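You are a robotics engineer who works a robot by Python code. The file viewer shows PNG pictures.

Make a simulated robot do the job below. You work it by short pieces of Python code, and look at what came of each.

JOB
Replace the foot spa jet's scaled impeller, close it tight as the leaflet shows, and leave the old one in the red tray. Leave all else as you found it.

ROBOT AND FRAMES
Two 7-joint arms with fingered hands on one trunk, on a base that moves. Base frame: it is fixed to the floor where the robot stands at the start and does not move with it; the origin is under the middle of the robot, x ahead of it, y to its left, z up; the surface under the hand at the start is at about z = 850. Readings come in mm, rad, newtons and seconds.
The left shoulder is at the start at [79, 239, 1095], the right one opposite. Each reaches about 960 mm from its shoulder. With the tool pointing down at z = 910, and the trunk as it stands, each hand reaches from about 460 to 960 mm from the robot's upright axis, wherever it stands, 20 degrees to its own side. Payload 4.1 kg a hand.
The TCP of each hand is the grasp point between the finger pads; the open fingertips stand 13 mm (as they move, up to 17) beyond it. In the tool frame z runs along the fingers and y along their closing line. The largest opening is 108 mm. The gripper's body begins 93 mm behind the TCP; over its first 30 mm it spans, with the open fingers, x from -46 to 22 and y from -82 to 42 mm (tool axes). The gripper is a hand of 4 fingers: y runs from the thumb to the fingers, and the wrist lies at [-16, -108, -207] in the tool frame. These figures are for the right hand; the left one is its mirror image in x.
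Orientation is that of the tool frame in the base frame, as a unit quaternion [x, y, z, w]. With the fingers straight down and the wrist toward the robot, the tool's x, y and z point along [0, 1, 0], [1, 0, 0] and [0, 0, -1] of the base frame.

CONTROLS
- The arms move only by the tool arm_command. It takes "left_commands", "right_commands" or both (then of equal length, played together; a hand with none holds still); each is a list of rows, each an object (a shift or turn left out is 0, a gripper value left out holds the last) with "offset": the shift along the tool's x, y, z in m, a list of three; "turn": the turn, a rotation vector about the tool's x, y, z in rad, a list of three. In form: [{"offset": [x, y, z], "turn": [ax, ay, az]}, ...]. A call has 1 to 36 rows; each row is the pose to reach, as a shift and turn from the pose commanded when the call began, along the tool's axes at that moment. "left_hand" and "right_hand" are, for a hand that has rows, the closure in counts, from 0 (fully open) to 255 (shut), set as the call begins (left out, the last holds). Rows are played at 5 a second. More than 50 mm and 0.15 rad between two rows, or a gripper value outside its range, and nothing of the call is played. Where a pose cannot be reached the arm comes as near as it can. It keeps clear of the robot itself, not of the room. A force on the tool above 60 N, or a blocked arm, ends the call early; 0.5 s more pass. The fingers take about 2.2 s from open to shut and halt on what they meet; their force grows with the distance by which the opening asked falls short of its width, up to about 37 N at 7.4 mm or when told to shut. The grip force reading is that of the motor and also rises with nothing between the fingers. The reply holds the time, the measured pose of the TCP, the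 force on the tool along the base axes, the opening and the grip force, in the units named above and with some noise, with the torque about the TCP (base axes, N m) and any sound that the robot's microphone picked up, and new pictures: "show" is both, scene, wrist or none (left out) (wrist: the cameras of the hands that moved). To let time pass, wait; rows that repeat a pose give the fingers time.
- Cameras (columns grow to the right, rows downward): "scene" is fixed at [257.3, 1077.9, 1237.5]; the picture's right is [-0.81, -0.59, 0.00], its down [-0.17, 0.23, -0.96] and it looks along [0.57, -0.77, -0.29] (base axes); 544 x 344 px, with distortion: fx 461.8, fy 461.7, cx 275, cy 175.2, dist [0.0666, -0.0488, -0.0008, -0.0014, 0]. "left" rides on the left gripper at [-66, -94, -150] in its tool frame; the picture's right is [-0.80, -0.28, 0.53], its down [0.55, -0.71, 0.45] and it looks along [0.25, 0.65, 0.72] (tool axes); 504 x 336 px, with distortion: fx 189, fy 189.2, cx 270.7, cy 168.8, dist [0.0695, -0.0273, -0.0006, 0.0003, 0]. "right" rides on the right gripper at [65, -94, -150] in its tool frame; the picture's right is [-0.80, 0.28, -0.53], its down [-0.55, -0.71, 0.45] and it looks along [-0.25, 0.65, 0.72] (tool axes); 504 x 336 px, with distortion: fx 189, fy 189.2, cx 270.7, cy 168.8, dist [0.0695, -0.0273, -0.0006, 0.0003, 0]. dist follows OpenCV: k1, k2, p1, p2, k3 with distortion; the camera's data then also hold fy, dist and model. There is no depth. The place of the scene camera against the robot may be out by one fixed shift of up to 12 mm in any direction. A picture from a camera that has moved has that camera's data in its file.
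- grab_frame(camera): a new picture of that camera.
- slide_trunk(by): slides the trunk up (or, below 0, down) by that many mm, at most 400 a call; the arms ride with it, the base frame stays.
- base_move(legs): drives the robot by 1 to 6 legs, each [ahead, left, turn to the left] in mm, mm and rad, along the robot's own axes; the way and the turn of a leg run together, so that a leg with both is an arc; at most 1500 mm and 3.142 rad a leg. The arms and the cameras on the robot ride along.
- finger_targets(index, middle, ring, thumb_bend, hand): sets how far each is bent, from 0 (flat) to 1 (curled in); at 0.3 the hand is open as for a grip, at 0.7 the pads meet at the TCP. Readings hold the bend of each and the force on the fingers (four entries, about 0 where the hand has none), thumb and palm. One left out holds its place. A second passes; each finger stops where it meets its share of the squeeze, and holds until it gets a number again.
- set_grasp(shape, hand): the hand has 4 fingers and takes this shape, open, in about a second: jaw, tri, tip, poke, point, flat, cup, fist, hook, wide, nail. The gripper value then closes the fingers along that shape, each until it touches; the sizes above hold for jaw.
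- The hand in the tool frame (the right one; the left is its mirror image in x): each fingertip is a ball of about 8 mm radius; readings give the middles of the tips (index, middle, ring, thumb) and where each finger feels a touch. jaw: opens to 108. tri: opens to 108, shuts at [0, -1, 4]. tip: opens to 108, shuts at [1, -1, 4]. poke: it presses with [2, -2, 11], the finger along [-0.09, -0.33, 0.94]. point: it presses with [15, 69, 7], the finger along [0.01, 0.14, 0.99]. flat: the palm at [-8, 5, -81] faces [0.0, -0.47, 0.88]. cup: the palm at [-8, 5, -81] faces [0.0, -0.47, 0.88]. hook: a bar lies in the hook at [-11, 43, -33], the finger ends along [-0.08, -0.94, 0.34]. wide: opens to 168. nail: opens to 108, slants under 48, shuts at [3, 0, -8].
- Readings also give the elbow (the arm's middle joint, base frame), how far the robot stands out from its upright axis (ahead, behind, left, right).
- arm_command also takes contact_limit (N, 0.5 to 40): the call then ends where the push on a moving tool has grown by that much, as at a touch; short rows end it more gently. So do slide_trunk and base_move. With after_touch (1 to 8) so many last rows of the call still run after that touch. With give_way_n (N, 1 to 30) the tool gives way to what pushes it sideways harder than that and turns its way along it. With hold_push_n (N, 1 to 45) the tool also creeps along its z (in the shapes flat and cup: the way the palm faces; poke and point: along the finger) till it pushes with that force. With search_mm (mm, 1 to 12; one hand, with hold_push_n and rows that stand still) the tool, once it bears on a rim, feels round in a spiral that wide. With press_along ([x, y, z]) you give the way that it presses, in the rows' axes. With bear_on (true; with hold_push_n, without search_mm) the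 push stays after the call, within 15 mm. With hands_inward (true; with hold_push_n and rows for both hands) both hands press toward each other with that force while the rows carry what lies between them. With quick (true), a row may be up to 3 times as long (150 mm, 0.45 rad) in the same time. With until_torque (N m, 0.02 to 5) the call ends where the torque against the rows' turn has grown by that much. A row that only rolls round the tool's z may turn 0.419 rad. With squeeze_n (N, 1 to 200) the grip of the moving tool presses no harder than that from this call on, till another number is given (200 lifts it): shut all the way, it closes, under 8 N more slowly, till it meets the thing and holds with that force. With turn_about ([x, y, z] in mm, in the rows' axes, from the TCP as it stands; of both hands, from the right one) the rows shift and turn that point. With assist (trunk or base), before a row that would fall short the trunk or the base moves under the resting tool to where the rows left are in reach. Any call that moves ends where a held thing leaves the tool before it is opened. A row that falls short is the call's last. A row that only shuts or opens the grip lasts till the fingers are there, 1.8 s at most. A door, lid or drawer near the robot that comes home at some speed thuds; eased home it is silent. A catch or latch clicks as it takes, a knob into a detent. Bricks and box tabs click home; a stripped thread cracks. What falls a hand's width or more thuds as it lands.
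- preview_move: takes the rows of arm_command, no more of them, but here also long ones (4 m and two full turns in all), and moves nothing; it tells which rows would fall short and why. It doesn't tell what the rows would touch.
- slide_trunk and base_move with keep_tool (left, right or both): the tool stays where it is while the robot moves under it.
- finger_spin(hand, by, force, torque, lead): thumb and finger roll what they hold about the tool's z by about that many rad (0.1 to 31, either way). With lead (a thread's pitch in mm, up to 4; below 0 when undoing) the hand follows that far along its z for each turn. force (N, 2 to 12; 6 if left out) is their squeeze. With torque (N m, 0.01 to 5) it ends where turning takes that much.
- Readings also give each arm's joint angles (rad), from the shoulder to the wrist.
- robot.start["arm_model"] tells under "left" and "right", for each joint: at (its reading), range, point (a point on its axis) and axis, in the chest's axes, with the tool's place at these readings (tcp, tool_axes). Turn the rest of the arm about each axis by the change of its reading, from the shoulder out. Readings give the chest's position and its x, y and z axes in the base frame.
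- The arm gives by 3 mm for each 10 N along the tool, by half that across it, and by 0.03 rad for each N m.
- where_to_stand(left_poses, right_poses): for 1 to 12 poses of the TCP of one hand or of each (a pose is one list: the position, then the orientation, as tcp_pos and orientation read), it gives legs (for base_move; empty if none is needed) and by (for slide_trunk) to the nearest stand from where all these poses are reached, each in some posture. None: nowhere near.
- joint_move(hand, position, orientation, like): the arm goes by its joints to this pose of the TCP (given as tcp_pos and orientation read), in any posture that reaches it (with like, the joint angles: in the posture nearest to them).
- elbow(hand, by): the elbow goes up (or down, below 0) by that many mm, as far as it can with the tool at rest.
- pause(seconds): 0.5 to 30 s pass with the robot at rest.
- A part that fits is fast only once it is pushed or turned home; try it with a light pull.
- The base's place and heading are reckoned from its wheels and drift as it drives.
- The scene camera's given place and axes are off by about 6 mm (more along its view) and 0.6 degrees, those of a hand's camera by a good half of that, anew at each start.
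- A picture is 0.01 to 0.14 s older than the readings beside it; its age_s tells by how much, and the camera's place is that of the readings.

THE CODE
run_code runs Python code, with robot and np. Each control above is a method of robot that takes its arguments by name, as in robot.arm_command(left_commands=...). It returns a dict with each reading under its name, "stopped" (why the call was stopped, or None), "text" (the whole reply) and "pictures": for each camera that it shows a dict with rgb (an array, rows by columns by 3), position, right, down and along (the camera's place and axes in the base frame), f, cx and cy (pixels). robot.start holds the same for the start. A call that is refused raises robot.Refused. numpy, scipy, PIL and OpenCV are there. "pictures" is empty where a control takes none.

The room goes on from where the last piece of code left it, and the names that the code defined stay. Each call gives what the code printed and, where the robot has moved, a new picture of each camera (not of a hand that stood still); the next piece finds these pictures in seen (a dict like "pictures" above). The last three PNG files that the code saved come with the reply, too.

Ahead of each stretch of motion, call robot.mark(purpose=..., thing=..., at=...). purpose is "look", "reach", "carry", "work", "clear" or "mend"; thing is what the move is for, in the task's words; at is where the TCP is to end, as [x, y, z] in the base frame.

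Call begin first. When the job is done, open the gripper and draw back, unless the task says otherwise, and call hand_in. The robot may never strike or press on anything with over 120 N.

Request:
begin()

```text
The code runs in /workdir/runs/start0.
time: 0.0
left_tcp_pos: [503.5, 450.6, 1073.4]
left_orientation: [0.707, 0.707, -0.001, 0.0]
left_wrist_force: [0.7, 0.4, 1.1]
left_ft_torque: [0.01, 0.0, -0.01]
left_opening: 107.8
left_grip_force: 0.0
left_shape: jaw
left_bend: [0.3, 0.3, 0.3, 0.3]
left_finger forces: [0.0, 0.0, 0.1, 0.0, 0.0, 0.0]
left_fingertips: [[-9.4, 60.7, 4.3], [10.4, 62.0, 3.4], [27.1, 62.1, 0.3], [6.9, -61.7, 2.1]]
left_joint angles: [0.415, 1.374, 0.288, 2.255, 1.398, -1.749, 0.724]
left_elbow: [177.8, 606.5, 1050.9]
right_tcp_pos: [561.8, 1.8, 1109.0]
right_orientation: [0.707, 0.707, -0.001, 0.0]
right_wrist_force: [-0.3, 0.5, 0.1]
right_ft_torque: [0.04, -0.01, 0.02]
right_opening: 107.9
right_grip_force: 0.1
right_shape: jaw
right_bend: [0.3, 0.3, 0.3, 0.3]
right_finger forces: [0.1, 0.0, 0.0, 0.1, 0.0, 0.0]
right_fingertips: [[9.2, 60.8, 3.8], [-10.2, 62.7, 3.4], [-28.2, 62.3, 0.0], [-6.8, -60.5, 1.5]]
right_joint angles: [1.827, 0.771, -1.079, 1.73, -1.799, 1.688, -1.824]
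right_elbow: [427.3, -343.9, 1262.0]
trunk travel left (down, up): [-600.0, 340.0]
robot x, y, heading: [1.2, -1.4, -0.005]
stands out: [644.0, 289.0, 690.0, 408.0]
chest position: [3.3, 1.5, 1093.5]
chest axes: [[1.0, 0.0, -0.0036], [0.0, 1.0, -0.0017], [0.0036, 0.0017, 1.0]]
at 0 s; pictures: scene, right, left
```

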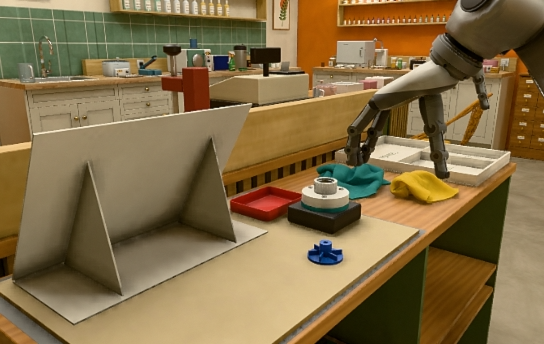

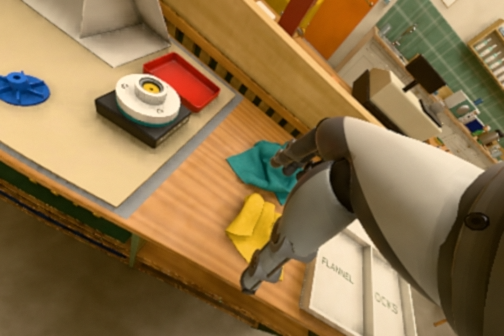

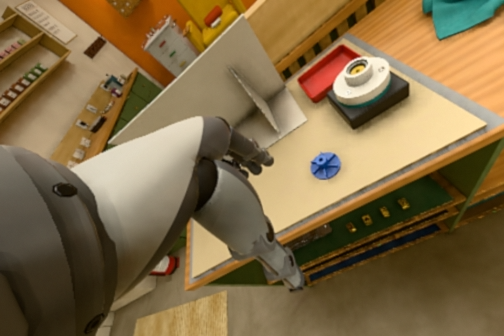

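```python
from PIL import Image
import cv2, os
print(os.getcwd())
print(robot.start.keys())
P=robot.start['pictures']
for k,v in P.items():
    print(k,{a:b for a,b in v.items() if a!='rgb'})
    Image.fromarray(v['rgb']).resize((v['rgb'].shape[1]*3,v['rgb'].shape[0]*3),Image.LANCZOS).save(f's_{k}.png')
print(robot.start['arm_model'])
print([m for m in dir(robot) if not m.startswith('_')])
```

```text
/workdir/runs/start0
dict_keys(['stopped', 'text', 'time', 'left_tcp_pos', 'left_orientation', 'left_wrist_force', 'left_ft_torque', 'left_opening', 'left_grip_force', 'left_shape', 'left_bend', 'left_finger forces', 'left_fingertips', 'left_joint angles', 'left_elbow', 'right_tcp_pos', 'right_orientation', 'right_wrist_force', 'right_ft_torque', 'right_opening', 'right_grip_force', 'right_shape', 'right_bend', 'right_finger forces', 'right_fingertips', 'right_joint angles', 'right_elbow', 'trunk travel left (down, up)', 'robot x, y, heading', 'stands out', 'chest position', 'chest axes', 'pictures', 'arm_model'])
scene {'position': array([ 257.3, 1077.9, 1237.5]), 'right': array([-0.8066, -0.5911,  0.    ]), 'down': array([-0.1693,  0.231 , -0.9581]), 'along': array([ 0.5664, -0.7728, -0.2864]), 'f': 461.8, 'cx': 275.0, 'cy': 175.2, 'fy': 461.7, 'dist': array([ 0.0666, -0.0488, -0.0008, -0.0014,  0.    ]), 'model': 'radial', 'age_s': 0.128}
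right {'position': array([ 467.8,   68.9, 1259.8]), 'right': array([ 0.2832, -0.7973,  0.533 ]), 'down': array([-0.7068, -0.5491, -0.446 ]), 'along': array([ 0.6483, -0.2504, -0.719 ]), 'f': 189.0, 'cx': 270.7, 'cy': 168.8, 'fy': 189.2, 'dist': array([ 0.0695, -0.0273, -0.0006,  0.0003,  0.    ]), 'model': 'radial', 'age_s': 0.114}
left {'position': array([ 408.9,  384.3, 1223. ]), 'right': array([-0.284 , -0.7984, -0.5311]), 'down': array([-0.7069,  0.5485, -0.4465]), 'along': array([ 0.6477,  0.2486, -0.7202]), 'f': 189.0, 'cx': 270.7, 'cy': 168.8, 'fy': 189.2, 'dist': array([ 0.0695, -0.0273, -0.0006,  0.0003,  0.    ]), 'model': 'radial', 'age_s': 0.13}
{'left': {'at': [0.41486, 1.37288, 0.28746, 2.25409, 1.39871, -1.74865, 0.72361], 'range': [[-1.15192, 2.96706], [-0.40143, 2.56563], [-2.56563, 2.56563], [0.03491, 2.51327], [-2.86234, 2.86234], [-2.00713, 2.00713], [-3.00197, 3.00197]], 'point': [[66.1, 163.9, 0.8], [74.8, 236.9, 2.7], [97.0, 348.2, -15.1], [173.2, 606.1, -37.0], [243.9, 559.8, 33.7], [385.8, 462.0, 191.7], [419.2, 462.1, 147.9]], 'axis': [[0.0011, -0.9549, -0.2971], [0.9138, -0.1197, 0.3881], [-0.193, -0.9688, 0.1556], [0.6018, -0.2421, -0.7611], [-0.4791, 0.653, -0.5866], [-0.5265, -0.7485, -0.4032], [-0.6065, -0.0017, 0.7951]], 'slides': [False, False, False, False, False, False, False], 'tcp': [495.2, 446.2, -14.7], 'tool_axes': [[0.0001, 1.0, 0.0022], [1.0, -0.0001, 0.0059], [0.0059, 0.0022, -1.0]]}, 'right': {'at': [1.82649, 0.77213, -1.07792, 1.73032, -1.80013, 1.68704, -1.82352], 'range': [[-1.15192, 2.96706], [-0.40143, 2.56563], [-2.56563, 2.56563], [0.03491, 2.51327], [-2.86234, 2.86234], [-2.00713, 2.00713], [-3.00197, 3.00197]], 'point': [[66.1, -167.5, 0.3], [87.0, -233.0, 26.3], [185.8, -275.4, 66.7], [424.9, -345.3, 170.7], [466.4, -250.7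, 209.1], [444.7, -18.5, 225.8], [478.0, -18.4, 182.0]], 'axis': [[-0.0011, -0.9558, 0.2939], [0.2563, -0.2844, -0.9238], [0.8604, -0.3685, 0.3521], [-0.4342, -0.1682, 0.885], [0.1268, 0.9612, 0.2449], [-0.7697, 0.2511, -0.5869], [0.6067, 0.0019, -0.7949]], 'slides': [False, False, False, False, False, False, False], 'tcp': [554.2, -1.8, 19.5], 'tool_axes': [[-0.0003, 1.0, 0.0022], [1.0, 0.0003, 0.0062], [0.0062, 0.0022, -1.0]]}}
['Refused', 'start']
at 0 s; pictures: s_scene.png, s_right.png, s_left.png
```

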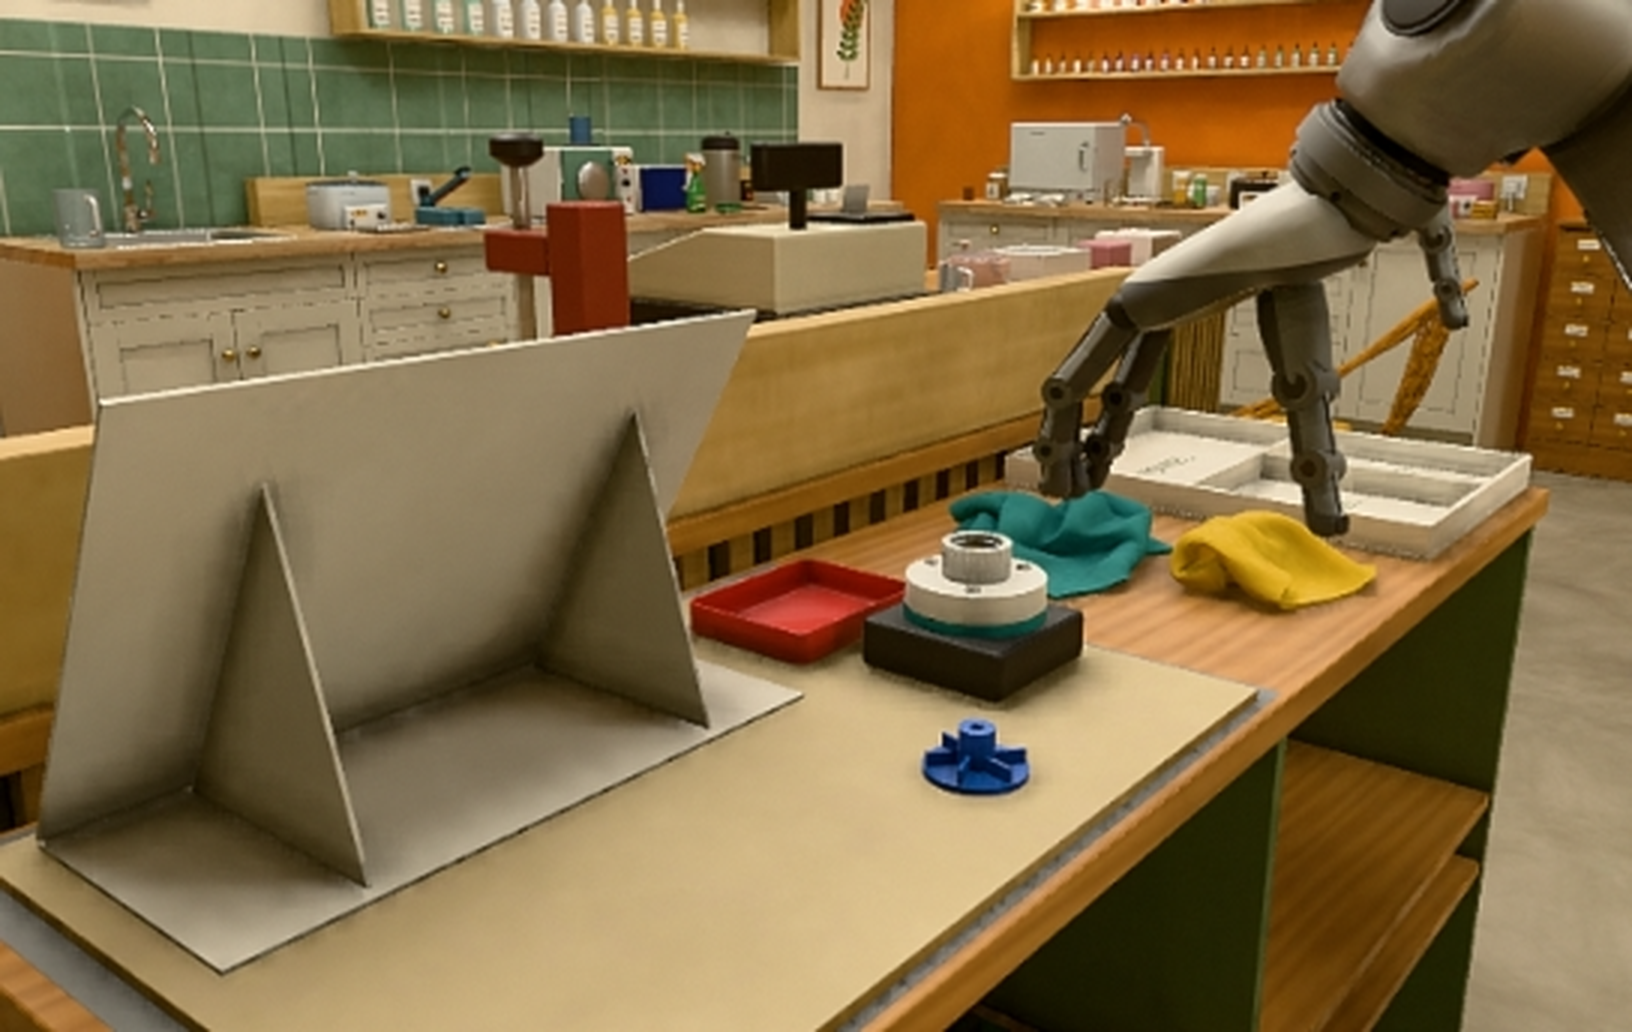

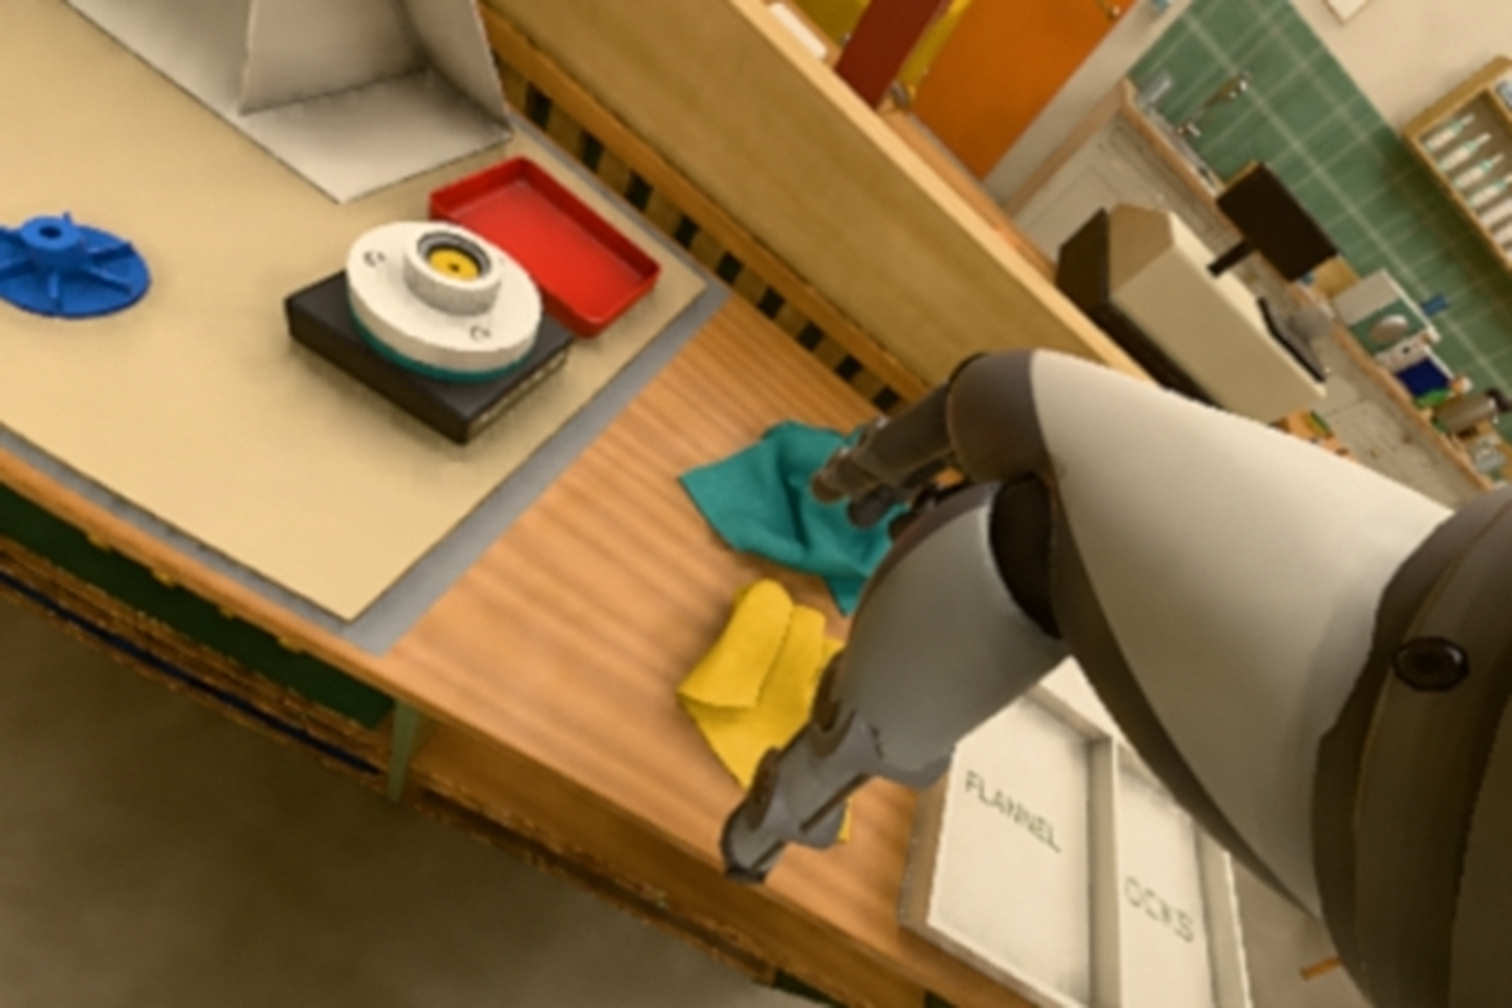

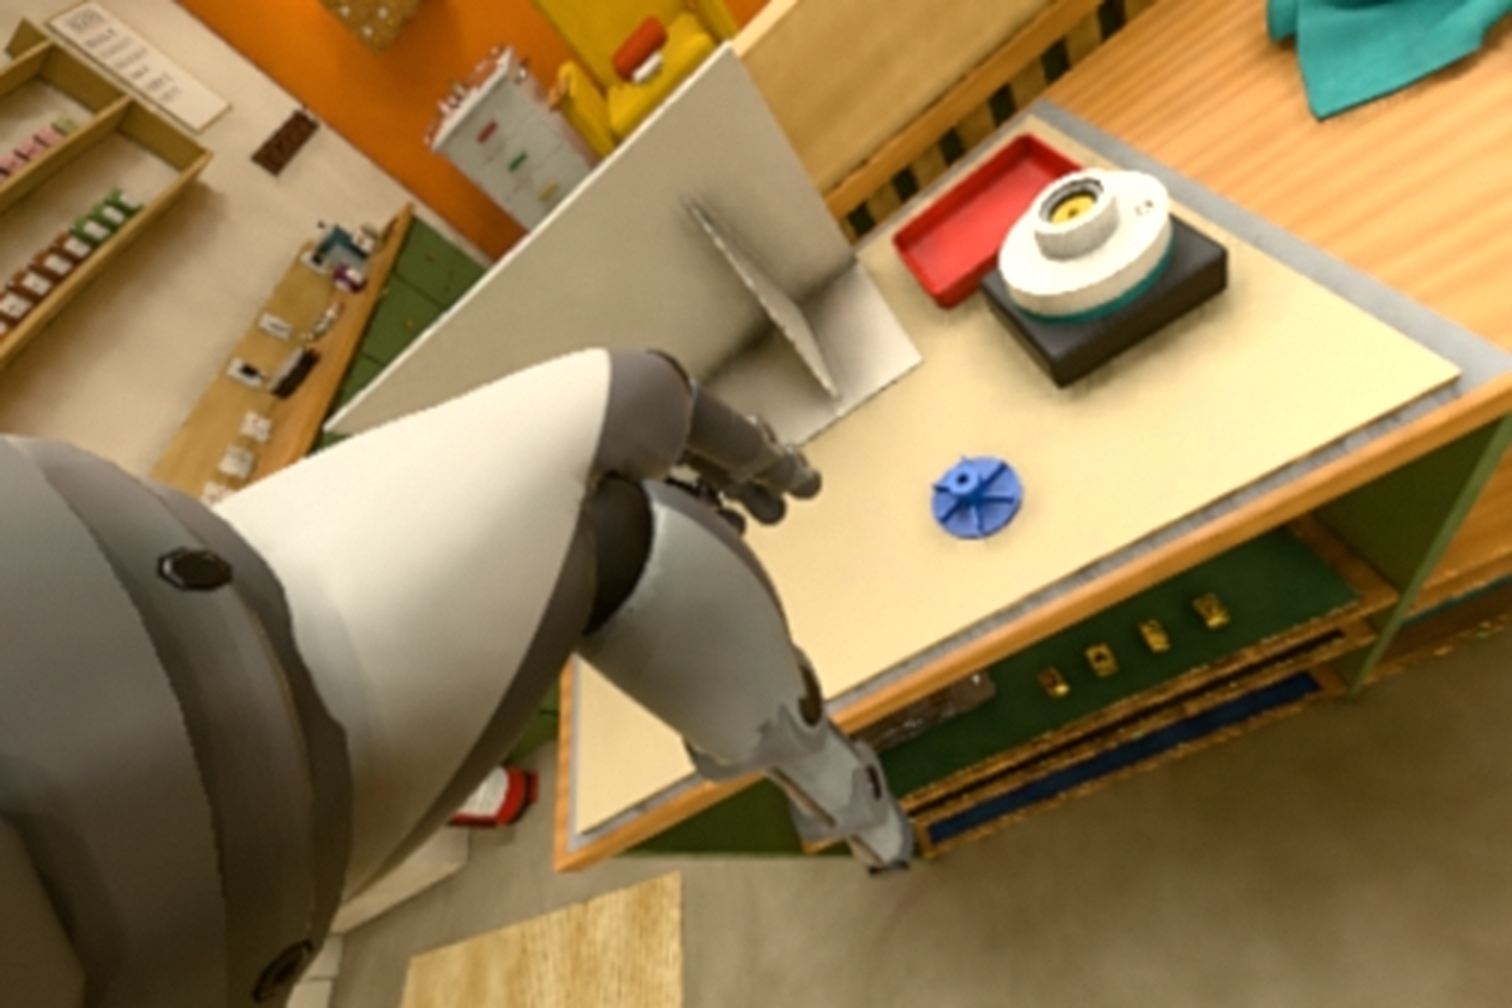

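```python
from scipy.spatial.transform import Rotation as Rot
np.set_printoptions(precision=2,suppress=True,linewidth=150)
def K(c): return np.array([[c['f'],0,c['cx']],[0,c.get('fy',c['f']),c['cy']],[0,0,1.]])
def ray(c,u,v):
    p=cv2.undistortPointsIter(np.array([[[u,v]]],float),K(c),np.array(c['dist']),None,None,(3,50,1e-9))[0,0]
    d=p[0]*c['right']+p[1]*c['down']+c['along']
    return np.array(c['position'],float),d/np.linalg.norm(d)
def onz(c,u,v,z):
    o,d=ray(c,u,v); return o+d*(z-o[2])/d[2]
def tri(*obs):
    A=np.zeros((3,3));b=np.zeros(3);R=[]
    for c,u,v in obs:
        o,d=ray(c,u,v);M=np.eye(3)-np.outer(d,d);A+=M;b+=M@o;R.append((o,M))
    p=np.linalg.solve(A,b)
    return p,[round(float(np.linalg.norm(M@(p-o))),1) for o,M in R]
def proj(c,X):
    X=np.atleast_2d(np.array(X,float))-c['position']
    Y=np.stack([X@c['right'],X@c['down'],X@c['along']],1)
    return cv2.projectPoints(Y,np.zeros(3),np.zeros(3),K(c),np.array(c['dist']))[0][:,0]
S,Rr,L=P['scene'],P['right'],P['left']
def t3(x): return (x+0.5)/3-0.5
def T(*o): return tri(*[(c,t3(u),t3(v)) for c,u,v in o])
print('blue top',T((S,977,726),(Rr,50,232),(L,962,479)))
print('jet top',T((S,977,541),(Rr,452,256),(L,1072,200)))
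print('stand corner near right',T((S,803,696),(Rr,340,203),(L,922,360)))
print('stand top right',T((S,755,311),(L,729,43)))
print('stand top left',T((S,101,402),(L,326,428)))
print('mat corner',T((S,1258,690),(Rr,350,620),(L,1462,374)))
print('base corner',T((S,1000,660),(Rr,285,300),(L,1057,362)))
for n,(u,v) in dict(sb1=(222,972),sb2=(40,845),sb3=(803,696)).items(): print(n,onz(S,t3(u),t3(v),853))
print('far right bottom',onz(Rr,t3(513),t3(133),853))
for u,v in [(432,195),(522,157),(660,265),(590,322)]: print('tray',onz(Rr,t3(u),t3(v),875))
for u,v in [(692,601),(805,560),(803,637)]: print('trayS',onz(S,t3(u),t3(v),875))
for u,v in [(895,237),(1027,135),(945,297)]: print('trayL',onz(L,t3(u),t3(v),875))
def crop(c,box,s,name):
    im=Image.fromarray(c['rgb']).crop(box); im.resize((im.width*s,im.height*s),Image.BICUBIC).save(name)
crop(S,(270,165,380,275),9,'c1.png');crop(Rr,(85,40,235,160),8,'c2.png');crop(L,(290,35,420,190),7,'c3.png')
```

```text
blue top (array([652.92, 391.28, 881.39]), [9.8, 6.7, 4.0])
jet top (array([742.92, 237.96, 947.8 ]), [10.4, 6.3, 5.1])
stand corner near right (array([809.2 , 362.17, 852.17]), [10.6, 6.2, 4.9])
stand top right (array([ 843.53,  359.62, 1115.93]), [5.6, 5.6])
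stand top left (array([ 868.68,  778.23, 1116.86]), [3.1, 3.1])
mat corner (array([559.18, 156.66, 847.65]), [9.9, 6.8, 6.1])
base corner (array([689.56, 296.77, 887.03]), [10.8, 8.5, 4.9])
sb1 [816.94 787.14 853.  ]
sb2 [1004.3   778.34  853.  ]
sb3 [790.06 377.7  853.  ]
far right bottom [1016.08  360.63  853.  ]
tray [857.99 328.54 875.  ]
tray [966.37 323.25 875.  ]
tray [965.05 178.83 875.  ]
tray [844.53 184.46 875.  ]
trayS [938.94 323.23 875.  ]
trayS [930.22 189.79 875.  ]
trayS [823.21 333.81 875.  ]
trayL [966.07 311.86 875.  ]
trayL [957.4  167.58 875.  ]
trayL [840.15 314.83 875.  ]
at 0 s; pictures: c1.png, c2.png, c3.png
```

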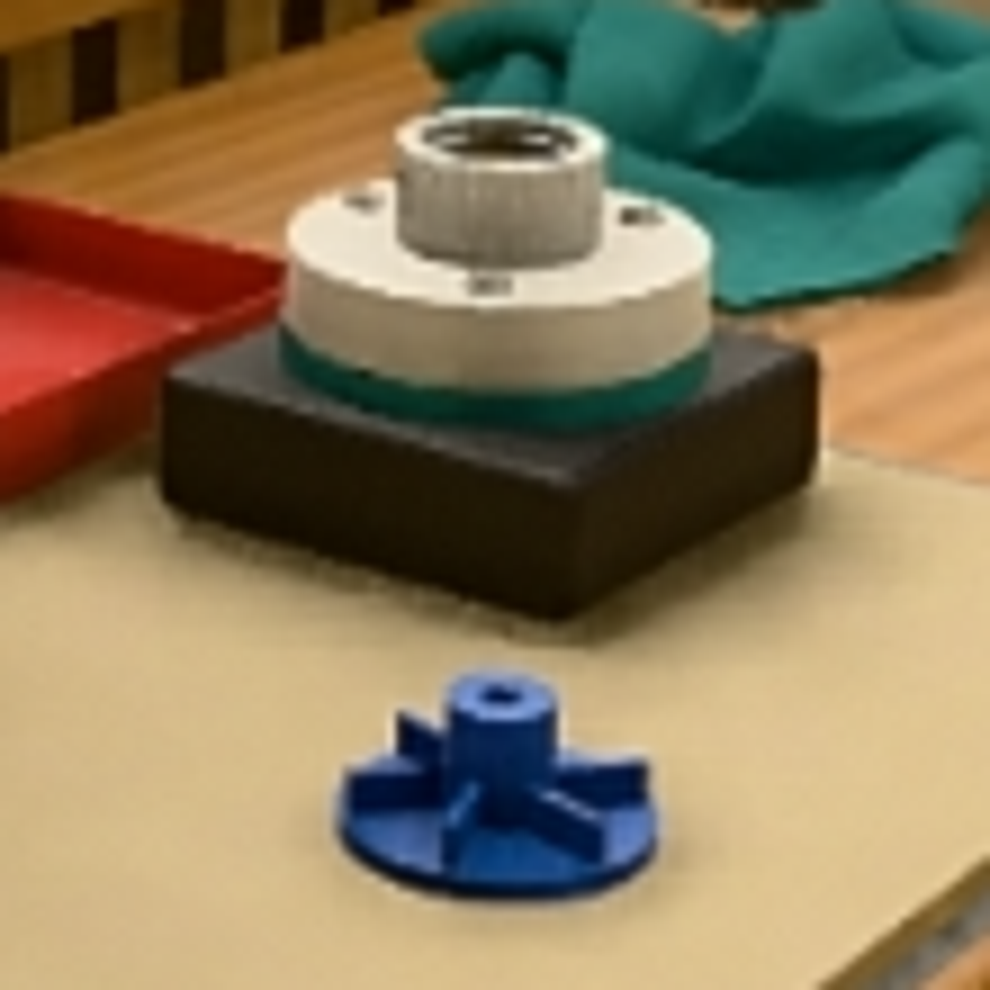

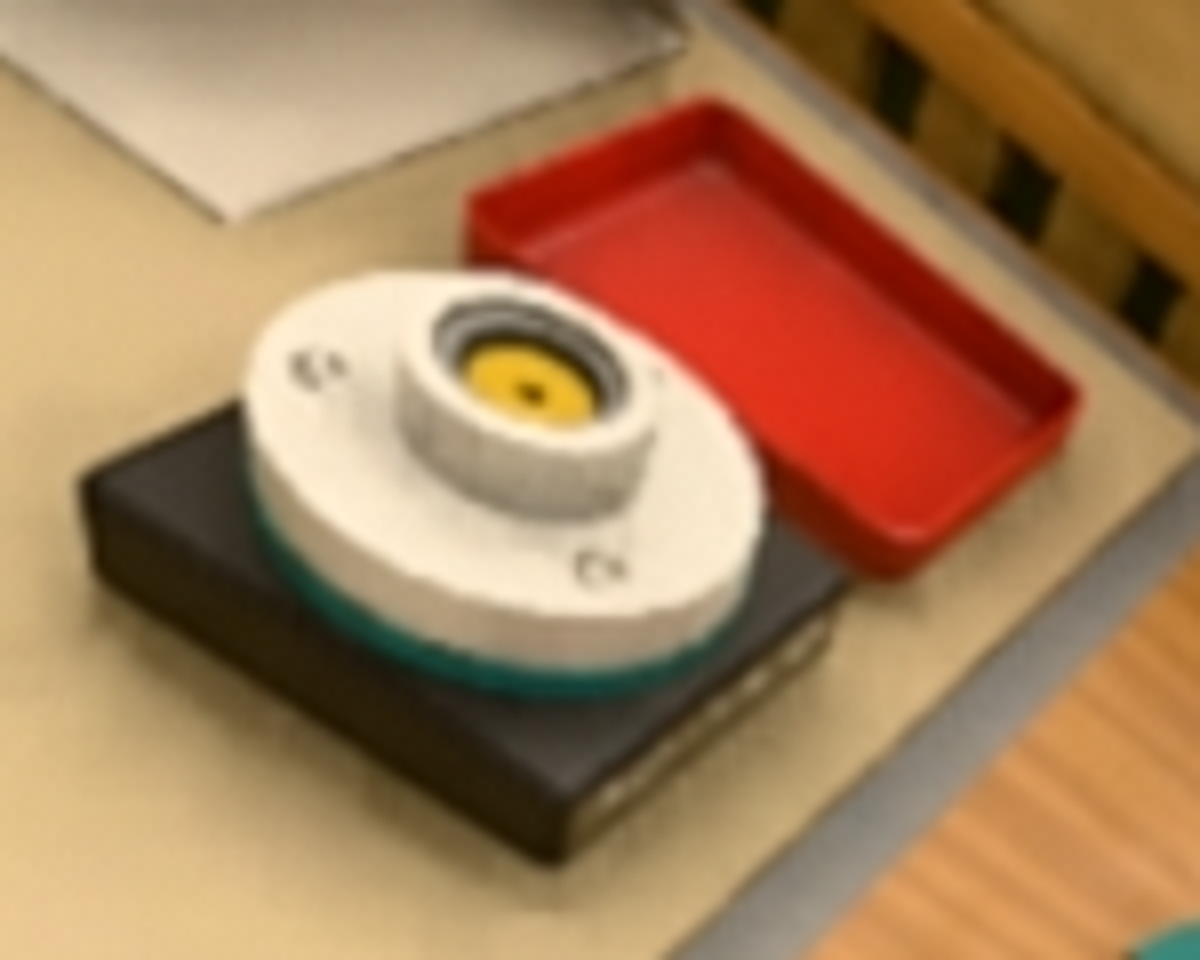

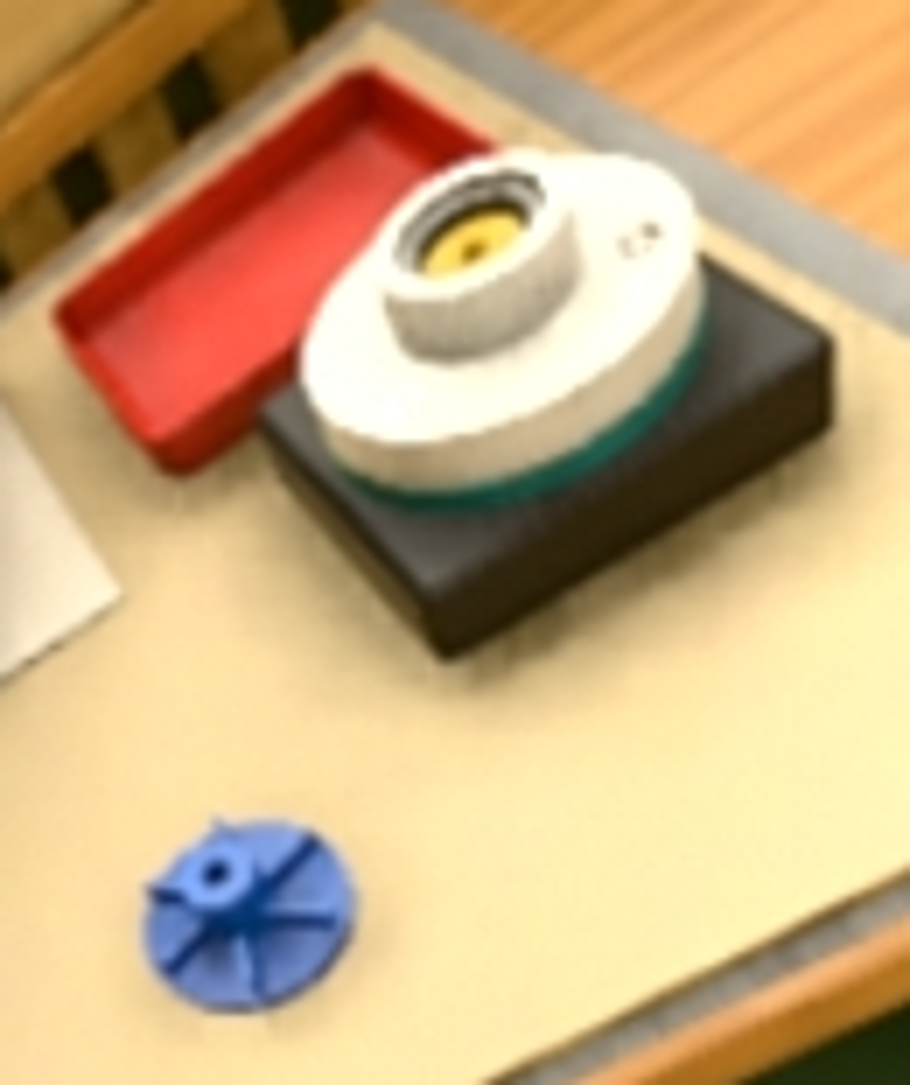

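```python
def plane_of(c,a,b):
    o,d1=ray(c,t3(a[0]),t3(a[1]));_,d2=ray(c,t3(b[0]),t3(b[1]));n=np.cross(d1,d2);n/=np.linalg.norm(n);return n,n@o
def line_at(pl,y):
    A=np.array([p[0] for p in pl]);b=np.array([p[1] for p in pl])-A[:,1]*y
    return np.linalg.lstsq(A[:,[0,2]],b,rcond=None)[0]
pl=[plane_of(S,(0,443),(1100,283)),plane_of(Rr,(715,0),(1085,355))]
print('partition top',[line_at(pl,y) for y in (0,400,800)])
print('table edge L',onz(L,t3(1500),t3(385),845),onz(L,t3(570),t3(855),845))
print('table edge R',onz(Rr,t3(0),t3(465),845),onz(Rr,t3(1100),t3(1005),845))
print('far edge',onz(Rr,t3(725),t3(285),845),onz(Rr,t3(880),t3(415),845))
AM=robot.start['arm_model']
def fk(hand,q):
    m=AM[hand];R=np.eye(3);t=np.zeros(3);pts=[]
    for i in range(7):
        p=np.array(m['point'][i]);a=np.array(m['axis'][i]);a=a/np.linalg.norm(a)
        pts.append(R@p+t)
        Ri=Rot.from_rotvec(a*(q[i]-m['at'][i])).as_matrix()
        t=t+R@(p-Ri@p);R=R@Ri
    return R@np.array(m['tcp'])+t,R@np.array(m['tool_axes']).T,np.array(pts)
p,R,pts=fk('left',AM['left']['at']);print(p,R,pts)
print(np.linalg.norm(pts[3]-pts[1]),np.linalg.norm(pts[5]-pts[3]),R.T@(pts[5]-p),R.T@(pts[6]-p))
fr=[robot.grab_frame(camera='scene') for i in range(1)]
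print(fr[0].keys())
```

```text
partition top [array([1125.61, 1025.27]), array([1082.75, 1046.33]), array([1039.88, 1067.38])]
table edge L [549.85 144.38 845.  ] [579.38 833.38 845.  ]
table edge R [556.29 329.58 845.  ] [ 562.12 -477.3   845.  ]
far edge [1047.87  124.85  845.  ] [1033.46 -112.29  845.  ]
[495.2 446.2 -14.7] [[ 0.    1.    0.01]
 [ 1.   -0.    0.  ]
 [ 0.    0.01 -1.  ]] [[ 66.1 163.9   0.8]
 [ 74.8 236.9   2.7]
 [ 97.  348.2 -15.1]
 [173.2 606.1 -37. ]
 [243.9 559.8  33.7]
 [385.8 462.  191.7]
 [419.2 462.1 147.9]]
384.14488152258394 343.9000726955434 [  16.24 -108.18 -207.01] [  16.25  -75.04 -163.01]
dict_keys(['stopped', 'text', 'taken', 'pictures'])
at 0 s; pictures: none, as the robot has not moved
```

```python
for c,n in((L,'L'),(Rr,'R')):
    for u in (0,100,200,300,400,503):
        o,d=ray(c,u,335)
        print(n,u,onz(c,u,335,0) if d[2]<0 else None,onz(c,u,335,250) if d[2]<0 else None)
print('red press',T((S,590,330),(Rr,865,95)))
print('register display',T((S,797,165),(Rr,1277,220)))
print('register corner',T((S,775,237),(Rr,1170,212)))
print('cabinet foot',onz(L,t3(1352),t3(692),0),onz(Rr,t3(392),t3(800),0))
r=robot.where_to_stand(left_poses=[[1150,500,1150,0.707,0.707,0,0]]);print(r['text'])
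```

```text
L 0 [1964.92 7717.77    0.  ] [1646.85 6218.7   250.  ]
L 100 [ 980.33 3082.77    0.  ] [ 863.52 2531.16  250.  ]
L 200 [ 613.32 1734.35    0.  ] [ 571.54 1458.38  250.  ]
L 300 [ 414.44 1001.49    0.  ] [413.31 875.33 250.  ]
L 400 [295.27 543.03   0.  ] [318.5  510.58 250.  ]
L 503 [196.31 216.4    0.  ] [239.76 250.72 250.  ]
R 0 [181.13 359.75   0.  ] [238.01 302.03 250.  ]
R 100 [310.93  50.87   0.  ] [342.06  54.45 250.  ]
R 200 [ 416.69 -349.28    0.  ] [ 426.83 -266.3   250.  ]
R 300 [ 580.2  -965.32    0.  ] [ 557.89 -760.08  250.  ]
R 400 [  870.46 -2019.49     0.  ] [  790.55 -1605.06   250.  ]
R 503 [ 1504.04 -4520.21     0.  ] [ 1298.4  -3609.53   250.  ]
red press (array([1249.95,  113.5 , 1026.61]), [4.7, 4.7])
register display (array([1380.47, -390.28, 1183.79]), [13.5, 13.5])
register corner (array([1322.32, -266.36, 1113.63]), [22.3, 22.3])
cabinet foot [561.12 103.82   0.  ] [556.58 114.45   0.  ]
legs: [[225.0, 375.0, 0.0], [0.0, 0.0, -1.047]]
by: 200.0
at 0 s; pictures: scene
```

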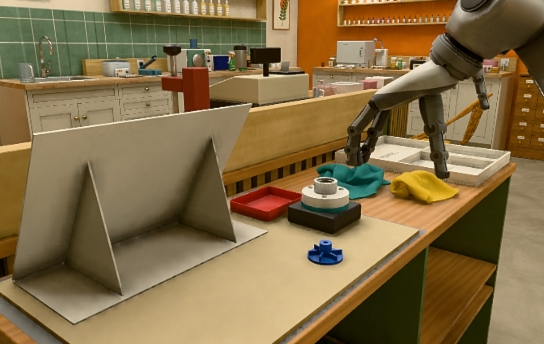

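```python
from scipy.optimize import minimize
from scipy import ndimage
poly=np.array([(0,435),(150,480),(220,500),(380,410),(600,348),(680,355),(700,385),(800,445),(822,485),(780,520),(750,540),(800,640),(830,720),(880,760),(910,850),(880,875),(790,830),(770,780),(700,775),(690,740),(580,660),(530,740),(440,830),(350,900),(290,1008),(0,1008)])/3
mask=np.zeros((336,504),np.uint8);cv2.fillPoly(mask,[poly.astype(np.int32)],1)
pad=300
big=np.ones((336+2*pad,504+2*pad),np.uint8);big[pad:-pad,pad:-pad]=mask
sd=ndimage.distance_transform_edt(big)-ndimage.distance_transform_edt(1-big)  # >0 blocked
CAM={'left':(np.array([-66,-94,-150.]),np.array([[-0.80,-0.28,0.53],[0.55,-0.71,0.45],[0.25,0.65,0.72]])),
     'right':(np.array([65,-94,-150.]),np.array([[-0.80,0.28,-0.53],[-0.55,-0.71,0.45],[-0.25,0.65,0.72]]))}
TL,TR,BL,BR=map(np.array,[(865,780,1116.),(850,360,1116.),(1020,780,853.),(1010,360,853.)])
ex=(TL-TR)/np.linalg.norm(TL-TR);ey=(BR-TR)/np.linalg.norm(BR-TR);nn=np.cross(ey,ex);nn/=np.linalg.norm(nn);print(nn)
G=np.array([TR+ex*a+ey*b for a in np.linspace(15,405,6) for b in np.linspace(15,290,4)])
HS=np.array([(-9,61,4,10),(28,62,0,10),(7,-61,2,10),(-9,65,-50,15),(30,65,-50,15),(12,30,-95,40),(12,-20,-115,48),(7,-55,-50,18),(16,-75,-163,45),(16,-108,-207,55),(-66,-94,-150,30)],float)
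def chest(b): # b = x,y,yaw,trunk
    Rb=Rot.from_euler('z',b[2]).as_matrix();return Rb,np.array([b[0],b[1],0])+Rb@np.array([7,3,1089+b[3]])
def spheres(hand,q,b):
    p,R,pts=fk(hand,q);Rb,tb=chest(b);p=Rb@p+tb;R=Rb@R;pts=pts@Rb.T+tb
    H=HS.copy()
    if hand=='right':H[:,0]*=-1
    C=[H[:,:3]@R.T+p];r=[H[:,3]]
    s=np.linspace(0,1,6)[:,None]
    C+= [pts[5]*(1-s)+pts[3]*s, pts[3]*(1-s)+pts[1]*s]; r+=[np.full(6,58.),np.full(6,65.)]
    return p,R,np.vstack(C),np.concatenate(r),pts
def clear(C,r):
    d=C-TR;a=np.clip(d@ex,0,420);bb=np.clip(d@ey,0,308)
    ds=np.linalg.norm(d-a[:,None]*ex-bb[:,None]*ey,axis=1)-r
    dp=np.hypot(np.maximum(0,np.maximum(1040-C[:,0],C[:,0]-1150)),np.maximum(0,C[:,2]-1070))-r
    return ds.min(),dp.min()
def pj(cp,cR,X):
    Y=(X-cp)@cR.T;z=np.maximum(Y[:,2],20);x=Y[:,0]/z;y=Y[:,1]/z;r2=np.minimum(x*x+y*y,2.6);k=1+0.0695*r2-0.0273*r2*r2
    return np.stack([270.7+189*x*k,168.8+189*y*k],1)
def view(hand,p,R):
    cp=p+R@CAM[hand][0];cR=CAM[hand][1]@R.T
    uv=pj(cp,cR,G);J1=pj(cp,cR,G+ex)-uv;J2=pj(cp,cR,G+ey)-uv
    sv=np.linalg.svd(np.stack([J1,J2],2),compute_uv=False)[:,1]
    u=uv[:,0] if hand=='left' else 541.4-uv[:,0]
    occ=ndimage.map_coordinates(sd,[uv[:,1]+pad,u+pad],order=1,mode='nearest')
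    return cp,uv,sv,occ
rng_=np.array(AM['left']['range']);q0=np.array(AM['left']['at'])
def cost(x):
    q=x[:7];b=np.array([x[7]*300,x[8]*300,x[9],x[10]*300])
    p,R,C,r,pts=spheres('left',q,b);cp,uv,sv,occ=view('left',p,R);c1,c2=clear(C,r)
    f=-np.mean(np.log(sv+1e-3))+np.mean(np.maximum(0,occ+4))*0.08+0.002*max(0,50-c1)**2+0.002*max(0,50-c2)**2
    f+=0.02*max(0,60-(cp-TR)@nn)+0.008*np.sum((q-q0)**2)+0.05*x[8]**2+0.2*x[9]**2+0.03*x[10]**2
    return f
bnds=[(a+0.15,b_-0.15) for a,b_ in rng_]+[(0,0.55),(-0.3,1),(-0.6,0.3),(-0.3,1.1)]
import time
rs=np.random.default_rng(0);res=[];t0=time.time()
while time.time()-t0<40:
    x0=np.array([rs.uniform(a,b_) for a,b_ in bnds]);x0[3]=rs.uniform(.3,1.2);x0[0]=rs.uniform(.8,2.2);x0[1]=rs.uniform(0,1.2);x0[7]=.5;x0[10]=rs.uniform(.4,1)
    o=minimize(cost,x0,bounds=bnds,method='L-BFGS-B',options=dict(maxiter=80));res.append((o.fun,o.x))
res.sort(key=lambda a:a[0])
for f,x in res[:8]:
    q=x[:7];b=np.array([x[7]*300,x[8]*300,x[9],x[10]*300]);p,R,C,r,pts=spheres('left',q,b);cp,uv,sv,occ=view('left',p,R)
    print(round(f,3),q,b,'tcp',p,'cam',cp,'sv',sv.min().round(2),sv.mean().round(2),'occ',(occ>0).sum(),np.round(clear(C,r)),'z',R[:,2],'y',R[:,1])
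print(len(res))
```

```text
[ 0.85 -0.03  0.52]
0.775 [ 1.48  1.37 -2.17  0.75 -1.02  1.86 -1.14] [165.   128.13  -0.43 321.7 ] tcp [ 876.29  516.3  1188.45] cam [1021.42  537.82 1307.48] sv 0.49 0.65 occ 0 [ 49. 172.] z [-0.24 -0.37 -0.9 ] y [-0.65  0.75 -0.13]
0.779 [ 1.68  0.81 -2.42  0.65 -0.63  1.85 -1.04] [165.   247.64  -0.15 312.19] tcp [ 870.54  517.34 1190.84] cam [1013.81  547.51 1310.24] sv 0.48 0.64 occ 0 [ 49. 180.] z [-0.23 -0.43 -0.87] y [-0.65  0.73 -0.19]
0.814 [ 1.5   0.92 -1.79  0.84 -1.06  1.86 -0.77] [165.   299.8   -0.16 328.97] tcp [ 853.83  531.57 1184.11] cam [ 990.56  563.01 1310.64] sv 0.45 0.62 occ 0 [ 49. 191.] z [-0.18 -0.44 -0.88] y [-0.64  0.73 -0.24]
1.003 [ 1.37  1.26 -1.32  1.19  2.35 -1.86  1.27] [165.   261.91  -0.37 284.77] tcp [ 845.26  424.31 1242.61] cam [ 990.12  429.86 1363.76] sv 0.32 0.46 occ 1 [ 56. 164.] z [-0.82 -0.52 -0.23] y [ 0.16  0.19 -0.97]
1.036 [ 1.73  0.71  2.16  0.76  0.52  1.86 -0.57] [165.    55.65  -0.55 161.71] tcp [ 972.96  344.15 1130.74] cam [1061.86  348.75 1297.38] sv 0.33 0.47 occ 0 [50. 49.] z [ 0.07  0.32 -0.95] y [-0.99  0.1  -0.04]
1.075 [ 1.01  1.17 -1.21  0.19  1.44 -1.86  2.68] [164.61 -90.    -0.6  330.  ] tcp [ 969.78  397.05 1154.14] cam [1057.46  417.82 1320.19] sv 0.33 0.46 occ 1 [49. 78.] z [ 0.13  0.11 -0.99] y [-0.96  0.28 -0.1 ]
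1.081 [ 1.39  0.48 -0.27  0.19  0.75 -1.86  1.78] [165.   258.71  -0.2  275.22] tcp [ 985.01  461.35 1119.7 ] cam [1091.17  505.2  1269.7 ] sv 0.33 0.52 occ 3 [49. 53.] z [-0.12 -0.69 -0.71] y [-0.26  0.71 -0.65]
1.093 [ 2.45  1.42  2.42  1.2   2.71 -1.23  1.75] [165.   -89.97  -0.6  244.82] tcp [ 791.74  499.72 1215.83] cam [ 902.7   514.23 1368.05] sv 0.25 0.42 occ 0 [107. 258.] z [-0.   -0.3  -0.95] y [-0.63  0.74 -0.23]
66
at 0 s; pictures: none, as the robot has not moved
```

```python
def cost2(x,w):
    return cost(x)+w*np.sum((x[:7]-q0)**2)
def rep(x):
    q=x[:7];b=np.array([x[7]*300,x[8]*300,x[9],x[10]*300]);p,R,C,r,pts=spheres('left',q,b);cp,uv,sv,occ=view('left',p,R)
    print(q,b,'tcp',p,'cam',cp,'sv',sv.min().round(2),sv.mean().round(2),'occ',(occ>0).sum(),np.round(clear(C,r)),'z',R[:,2],'y',R[:,1],'elbow',pts[3])
sols={}
for w,q3lo,yawlo in [(0,-2.4,-0.6),(0,-1.5,-0.6),(0,-1.5,-0.0),(0,-0.8,-0.6),(0,-1.5,-0.3)]:
    bn=list(bnds);bn[2]=(q3lo,1);bn[5]=(-1.9,-0.5);bn[9]=(yawlo,0.3);best=None
    for k in range(12):
        x0=np.array([1.5,0.9,q3lo*rs.uniform(.5,1),0.7,rs.uniform(1,2.5),-1.8,rs.uniform(1.5,2.7),.55,rs.uniform(.3,1),yawlo/2,1])
        o=minimize(cost2,x0,args=(w,),bounds=bn,method='L-BFGS-B',options=dict(maxiter=100))
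        if best is None or o.fun<best.fun:best=o
    print(w,q3lo,yawlo,round(best.fun,3));rep(best.x);sols[(q3lo,yawlo)]=best.x
```

```text
0 -2.4 -0.6 0.564
[ 1.5   1.12 -2.18  0.74  2.27 -1.9   2.19] [164.97 152.36  -0.4  329.99] tcp [ 899.87  540.17 1187.66] cam [1053.31  561.6  1295.78] sv 0.57 0.68 occ 0 [ 49. 153.] z [-0.31 -0.37 -0.88] y [-0.66  0.75 -0.08] elbow [ 700.79  465.77 1482.33]
0 -1.5 -0.6 0.605
[ 1.15  1.46 -1.49  0.96  1.8  -1.9   2.21] [165.     3.94  -0.4  330.  ] tcp [ 861.59  519.22 1183.54] cam [1000.93  538.85 1309.6 ] sv 0.45 0.63 occ 0 [ 49. 180.] z [-0.2  -0.35 -0.91] y [-0.65  0.75 -0.15] elbow [ 630.37  438.27 1464.62]
0 -1.5 -0.0 0.679
[ 1.51  0.79 -1.5   1.03  2.02 -1.9   2.57] [164.87 265.4    0.   323.76] tcp [ 849.74  549.31 1187.14] cam [ 985.08  590.52 1312.35] sv 0.42 0.6 occ 0 [ 49. 201.] z [-0.18 -0.53 -0.83] y [-0.61  0.72 -0.32] elbow [ 611.47  651.5  1459.6 ]
0 -0.8 -0.6 0.789
[ 1.11  1.09 -0.8   0.18  0.89 -1.9   1.42] [165.   -35.64  -0.39 329.08] tcp [ 887.54  523.73 1194.54] cam [1025.26  510.48 1323.2 ] sv 0.35 0.52 occ 0 [ 49. 184.] z [-0.29 -0.35 -0.89] y [-0.39  0.89 -0.22] elbow [ 689.75  305.25 1404.41]
0 -1.5 -0.3 0.796
[ 1.29  1.06 -1.5   0.52  1.69 -1.9   1.52] [165.    99.37  -0.3  330.  ] tcp [ 909.46  552.07 1188.03] cam [1049.96  538.61 1313.61] sv 0.35 0.52 occ 0 [ 49. 152.] z [-0.41 -0.46 -0.79] y [-0.22  0.89 -0.4 ] elbow [ 674.79  454.21 1430.59]
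at 0 s; pictures: none, as the robot has not moved
```

```python
for u,v in [(503,335),(503,300),(503,250),(503,200)]: print(onz(L,u,v,0),onz(L,u,v,200))
for u,v in [(0,335),(50,335),(0,300),(0,250)]: print(onz(Rr,u,v,0),onz(Rr,u,v,200))
for yaw,by,q3lo in [(0,265,-2.2),(-0.15,240,-2.2),(-0.15,240,-1.8),(-0.25,220,-2.0)]:
    bn=list(bnds);bn[2]=(q3lo,1);bn[5]=(-1.9,-0.5);bn[9]=(yaw,yaw);bn[8]=(by/300,by/300);bn[10]=(0,320/300);best=None
    for k in range(4):
        x0=np.array([1.6,0.85,q3lo*rs.uniform(.8,1),0.8,rs.uniform(2,2.5),-1.85,rs.uniform(2,2.5),.55,by/300,yaw,1])
        o=minimize(cost2,x0,args=(0,),bounds=bn,method='L-BFGS-B',options=dict(maxiter=150))
        if best is None or o.fun<best.fun:best=o
    print(yaw,by,round(best.fun,3));rep(best.x);sols[(yaw,by,q3lo)]=x=best.x
    b=np.array([x[7]*300,x[8]*300,x[9],x[10]*300])
    for s in np.linspace(0,1,11):
        p,R,C,r,pts=spheres('left',q0*(1-s)+x[:7]*s,b);print('   ',round(s,1),p,np.round(clear(C,r)))
```

```text
[196.31 216.4    0.  ] [231.07 243.86 200.  ]
[287.37 138.91   0.  ] [307.24 179.04 200.  ]
[425.81  11.74   0.  ] [423.04  72.66 200.  ]
[ 582.79 -137.17    0.  ] [554.36 -51.89 200.  ]
[181.13 359.75   0.  ] [226.64 313.57 200.  ]
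[261.72 206.38   0.  ] [294.43 184.55 200.  ]
[292.14 428.19   0.  ] [320.03 371.15 200.  ]
[432.54 553.32   0.  ] [438.14 476.42 200.  ]
0 265 0.647
[ 1.64  0.62 -1.87  0.75  2.25 -1.9   2.44] [165. 265.   0. 320.] tcp [ 864.27  544.55 1190.59] cam [1005.05  580.1  1311.46] sv 0.46 0.63 occ 0 [ 49. 187.] z [-0.21 -0.47 -0.86] y [-0.64  0.73 -0.24] elbow [ 632.35  580.85 1475.85]
    0.0 [ 667.2  714.2 1394.3] [296. 437.]
    0.1 [ 697.13  685.78 1343.05] [225. 373.]
    0.2 [ 722.05  648.55 1296.62] [162. 319.]
    0.3 [ 741.54  607.63 1255.27] [111. 270.]
    0.4 [ 756.09  568.26 1218.82] [ 71. 234.]
    0.5 [ 767.26  535.32 1187.33] [ 36. 214.]
    0.6 [ 777.64  512.83 1161.86] [ 26. 201.]
    0.7 [ 790.37  503.35 1144.92] [ 24. 179.]
    0.8 [ 808.4   507.32 1140.59] [ 28. 158.]
    0.9 [ 833.31  522.61 1154.05] [ 39. 167.]
    1.0 [ 864.27  544.55 1190.59] [ 49. 187.]
-0.15 240 0.604
[ 1.66  0.74 -2.1   0.76  2.38 -1.9   2.4 ] [165.   240.    -0.15 317.4 ] tcp [ 882.59  519.78 1191.71] cam [1030.09  548.14 1306.31] sv 0.51 0.66 occ 0 [ 49. 171.] z [-0.26 -0.42 -0.87] y [-0.66  0.74 -0.16] elbow [ 666.47  528.35 1487.35]
    0.0 [ 728.69  609.11 1391.7 ] [271. 395.]
    0.1 [ 750.6   576.1  1334.52] [194. 325.]
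    0.2 [ 764.48  538.15 1283.02] [126. 276.]
    0.3 [ 771.96  500.81 1237.52] [ 77. 230.]
    0.4 [ 775.55  469.17 1197.91] [ 39. 202.]
    0.5 [ 778.42  447.39 1164.54] [  5. 181.]
    0.6 [ 784.16  438.33 1138.88] [  2. 173.]
    0.7 [ 796.18  443.15 1123.95] [ -2. 138.]
    0.8 [ 816.86  460.86 1124.26] [ 12. 122.]
    0.9 [ 846.53  488.19 1145.17] [ 26. 143.]
    1.0 [ 882.59  519.78 1191.71] [ 49. 171.]
-0.15 240 0.622
[ 1.58  0.89 -1.8   0.92  2.19 -1.9   2.48] [157.62 240.    -0.15 320.  ] tcp [ 869.6   536.97 1192.23] cam [1012.43  573.01 1310.53] sv 0.48 0.64 occ 0 [ 49. 184.] z [-0.23 -0.47 -0.85] y [-0.65  0.72 -0.23] elbow [ 644.1   586.78 1483.  ]
    0.0 [ 721.31  609.11 1394.3 ] [275. 402.]
    0.1 [ 743.22  582.7  1349.55] [213. 343.]
    0.2 [ 760.31  553.13 1308.41] [156. 297.]
    0.3 [ 773.34  523.88 1270.94] [109. 259.]
    0.4 [ 783.48  498.31 1237.15] [ 70. 222.]
    0.5 [ 792.19  479.48 1207.44] [ 43. 202.]
    0.6 [ 801.26  469.87 1182.97] [ 24. 194.]
    0.7 [ 812.51  471.12 1165.89] [ 15. 189.]
    0.8 [ 827.44  483.67 1159.27] [ 22. 178.]
    0.9 [ 846.72  506.46 1166.8 ] [ 29. 180.]
    1.0 [ 869.6   536.97 1192.23] [ 49. 184.]
-0.25 220 0.587
[ 1.61  0.96 -2.    0.9   2.26 -1.9   2.45] [165.   220.    -0.25 319.93] tcp [ 886.54  525.02 1190.9 ] cam [1035.48  550.55 1304.29] sv 0.53 0.66 occ 0 [ 49. 167.] z [-0.27 -0.4  -0.88] y [-0.66  0.74 -0.13] elbow [ 675.16  540.24 1493.37]
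    0.0 [ 762.72  530.99 1394.23] [267. 377.]
    0.1 [ 780.28  502.38 1344.27] [200. 313.]
    0.2 [ 791.48  473.06 1298.3 ] [138. 265.]
    0.3 [ 798.13  446.73 1256.6 ] [ 86. 228.]
    0.4 [ 802.36  426.72 1219.4 ] [ 45. 193.]
    0.5 [ 806.49  415.81 1187.42] [ 18. 176.]
    0.6 [ 812.84  415.97 1162.21] [  4. 165.]
    0.7 [ 823.45  428.13 1146.36] [ -5. 163.]
    0.8 [ 839.57  451.86 1143.31] [  7. 147.]
    0.9 [ 861.18  485.27 1156.95] [ 14. 159.]
    1.0 [ 886.54  525.02 1190.9 ] [ 49. 167.]
at 0 s; pictures: none, as the robot has not moved
```

```python
def show(r,keys=None):
    for k in ['stopped','time']+[f'{h}_{a}' for h in (keys or ('left','right')) for a in ('tcp_pos','orientation','wrist_force','ft_torque','opening','grip_force','joint angles','elbow')]+['robot x, y, heading','chest position']:
        print(k,np.array(r[k]).round(3).tolist() if k in r and r[k] is not None and not isinstance(r[k],str) else r.get(k))
def grab(cam,n=1):
    fs=[robot.grab_frame(camera=cam)['pictures'][cam] for i in range(n)]
    c=dict(fs[-1]);c['rgb']=np.mean([f['rgb'].astype(float) for f in fs],0).round().astype(np.uint8)
    for k in('position','right','down','along'):c[k]=np.mean([f[k] for f in fs],0)
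    return c
robot.mark(purpose='look',thing='leaflet',at=[878,528,1192])
r=robot.base_move(legs=[[148,255,-0.13]])
print(r['text'])
R1=grab('right',4);L1=grab('left',4)
crop(R1,(0,0,504,336),3,'R1.png');crop(L1,(0,0,504,336),3,'L1.png')
```

```text
time: 2.1
left_tcp_pos: [711.5, 623.2, 1073.4]
left_orientation: [0.749, 0.662, 0.0, 0.0]
left_wrist_force: [0.7, 0.3, 0.3]
left_ft_torque: [0.03, 0.03, 0.0]
left_opening: 107.8
left_grip_force: 0.1
left_shape: jaw
left_bend: [0.3, 0.3, 0.3, 0.3]
left_finger forces: [0.0, 0.0, 0.1, 0.1, 0.1, 0.1]
left_fingertips: [[-9.4, 60.7, 4.3], [10.4, 62.0, 3.4], [27.1, 62.1, 0.3], [6.9, -61.7, 2.1]]
left_joint angles: [0.415, 1.374, 0.29, 2.258, 1.401, -1.751, 0.728]
left_elbow: [411.3, 824.7, 1054.5]
right_tcp_pos: [716.8, 170.8, 1109.9]
right_orientation: [0.749, 0.663, 0.0, 0.0]
right_wrist_force: [-0.2, -0.7, -0.7]
right_ft_torque: [-0.01, 0.03, -0.01]
right_opening: 107.9
right_grip_force: 0.0
right_shape: jaw
right_bend: [0.3, 0.3, 0.3, 0.3]
right_finger forces: [0.0, 0.0, 0.1, 0.0, 0.0, 0.1]
right_fingertips: [[9.2, 60.8, 3.8], [-10.2, 62.7, 3.4], [-28.2, 62.3, 0.0], [-6.8, -60.5, 1.5]]
right_joint angles: [1.826, 0.775, -1.077, 1.733, -1.798, 1.688, -1.824]
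right_elbow: [543.2, -152.3, 1262.1]
trunk travel left (down, up): [-600.0, 340.0]
robot x, y, heading: [155.5, 241.9, -0.117]
stands out: [642.0, 289.0, 689.0, 411.0]
chest position: [163.2, 239.6, 1091.5]
chest axes: [[0.9926, -0.1217, -0.0026], [0.1217, 0.9926, -0.0001], [0.0026, -0.0002, 1.0]]
at 2 s; pictures: scene, right, left, R1.png, L1.png
```

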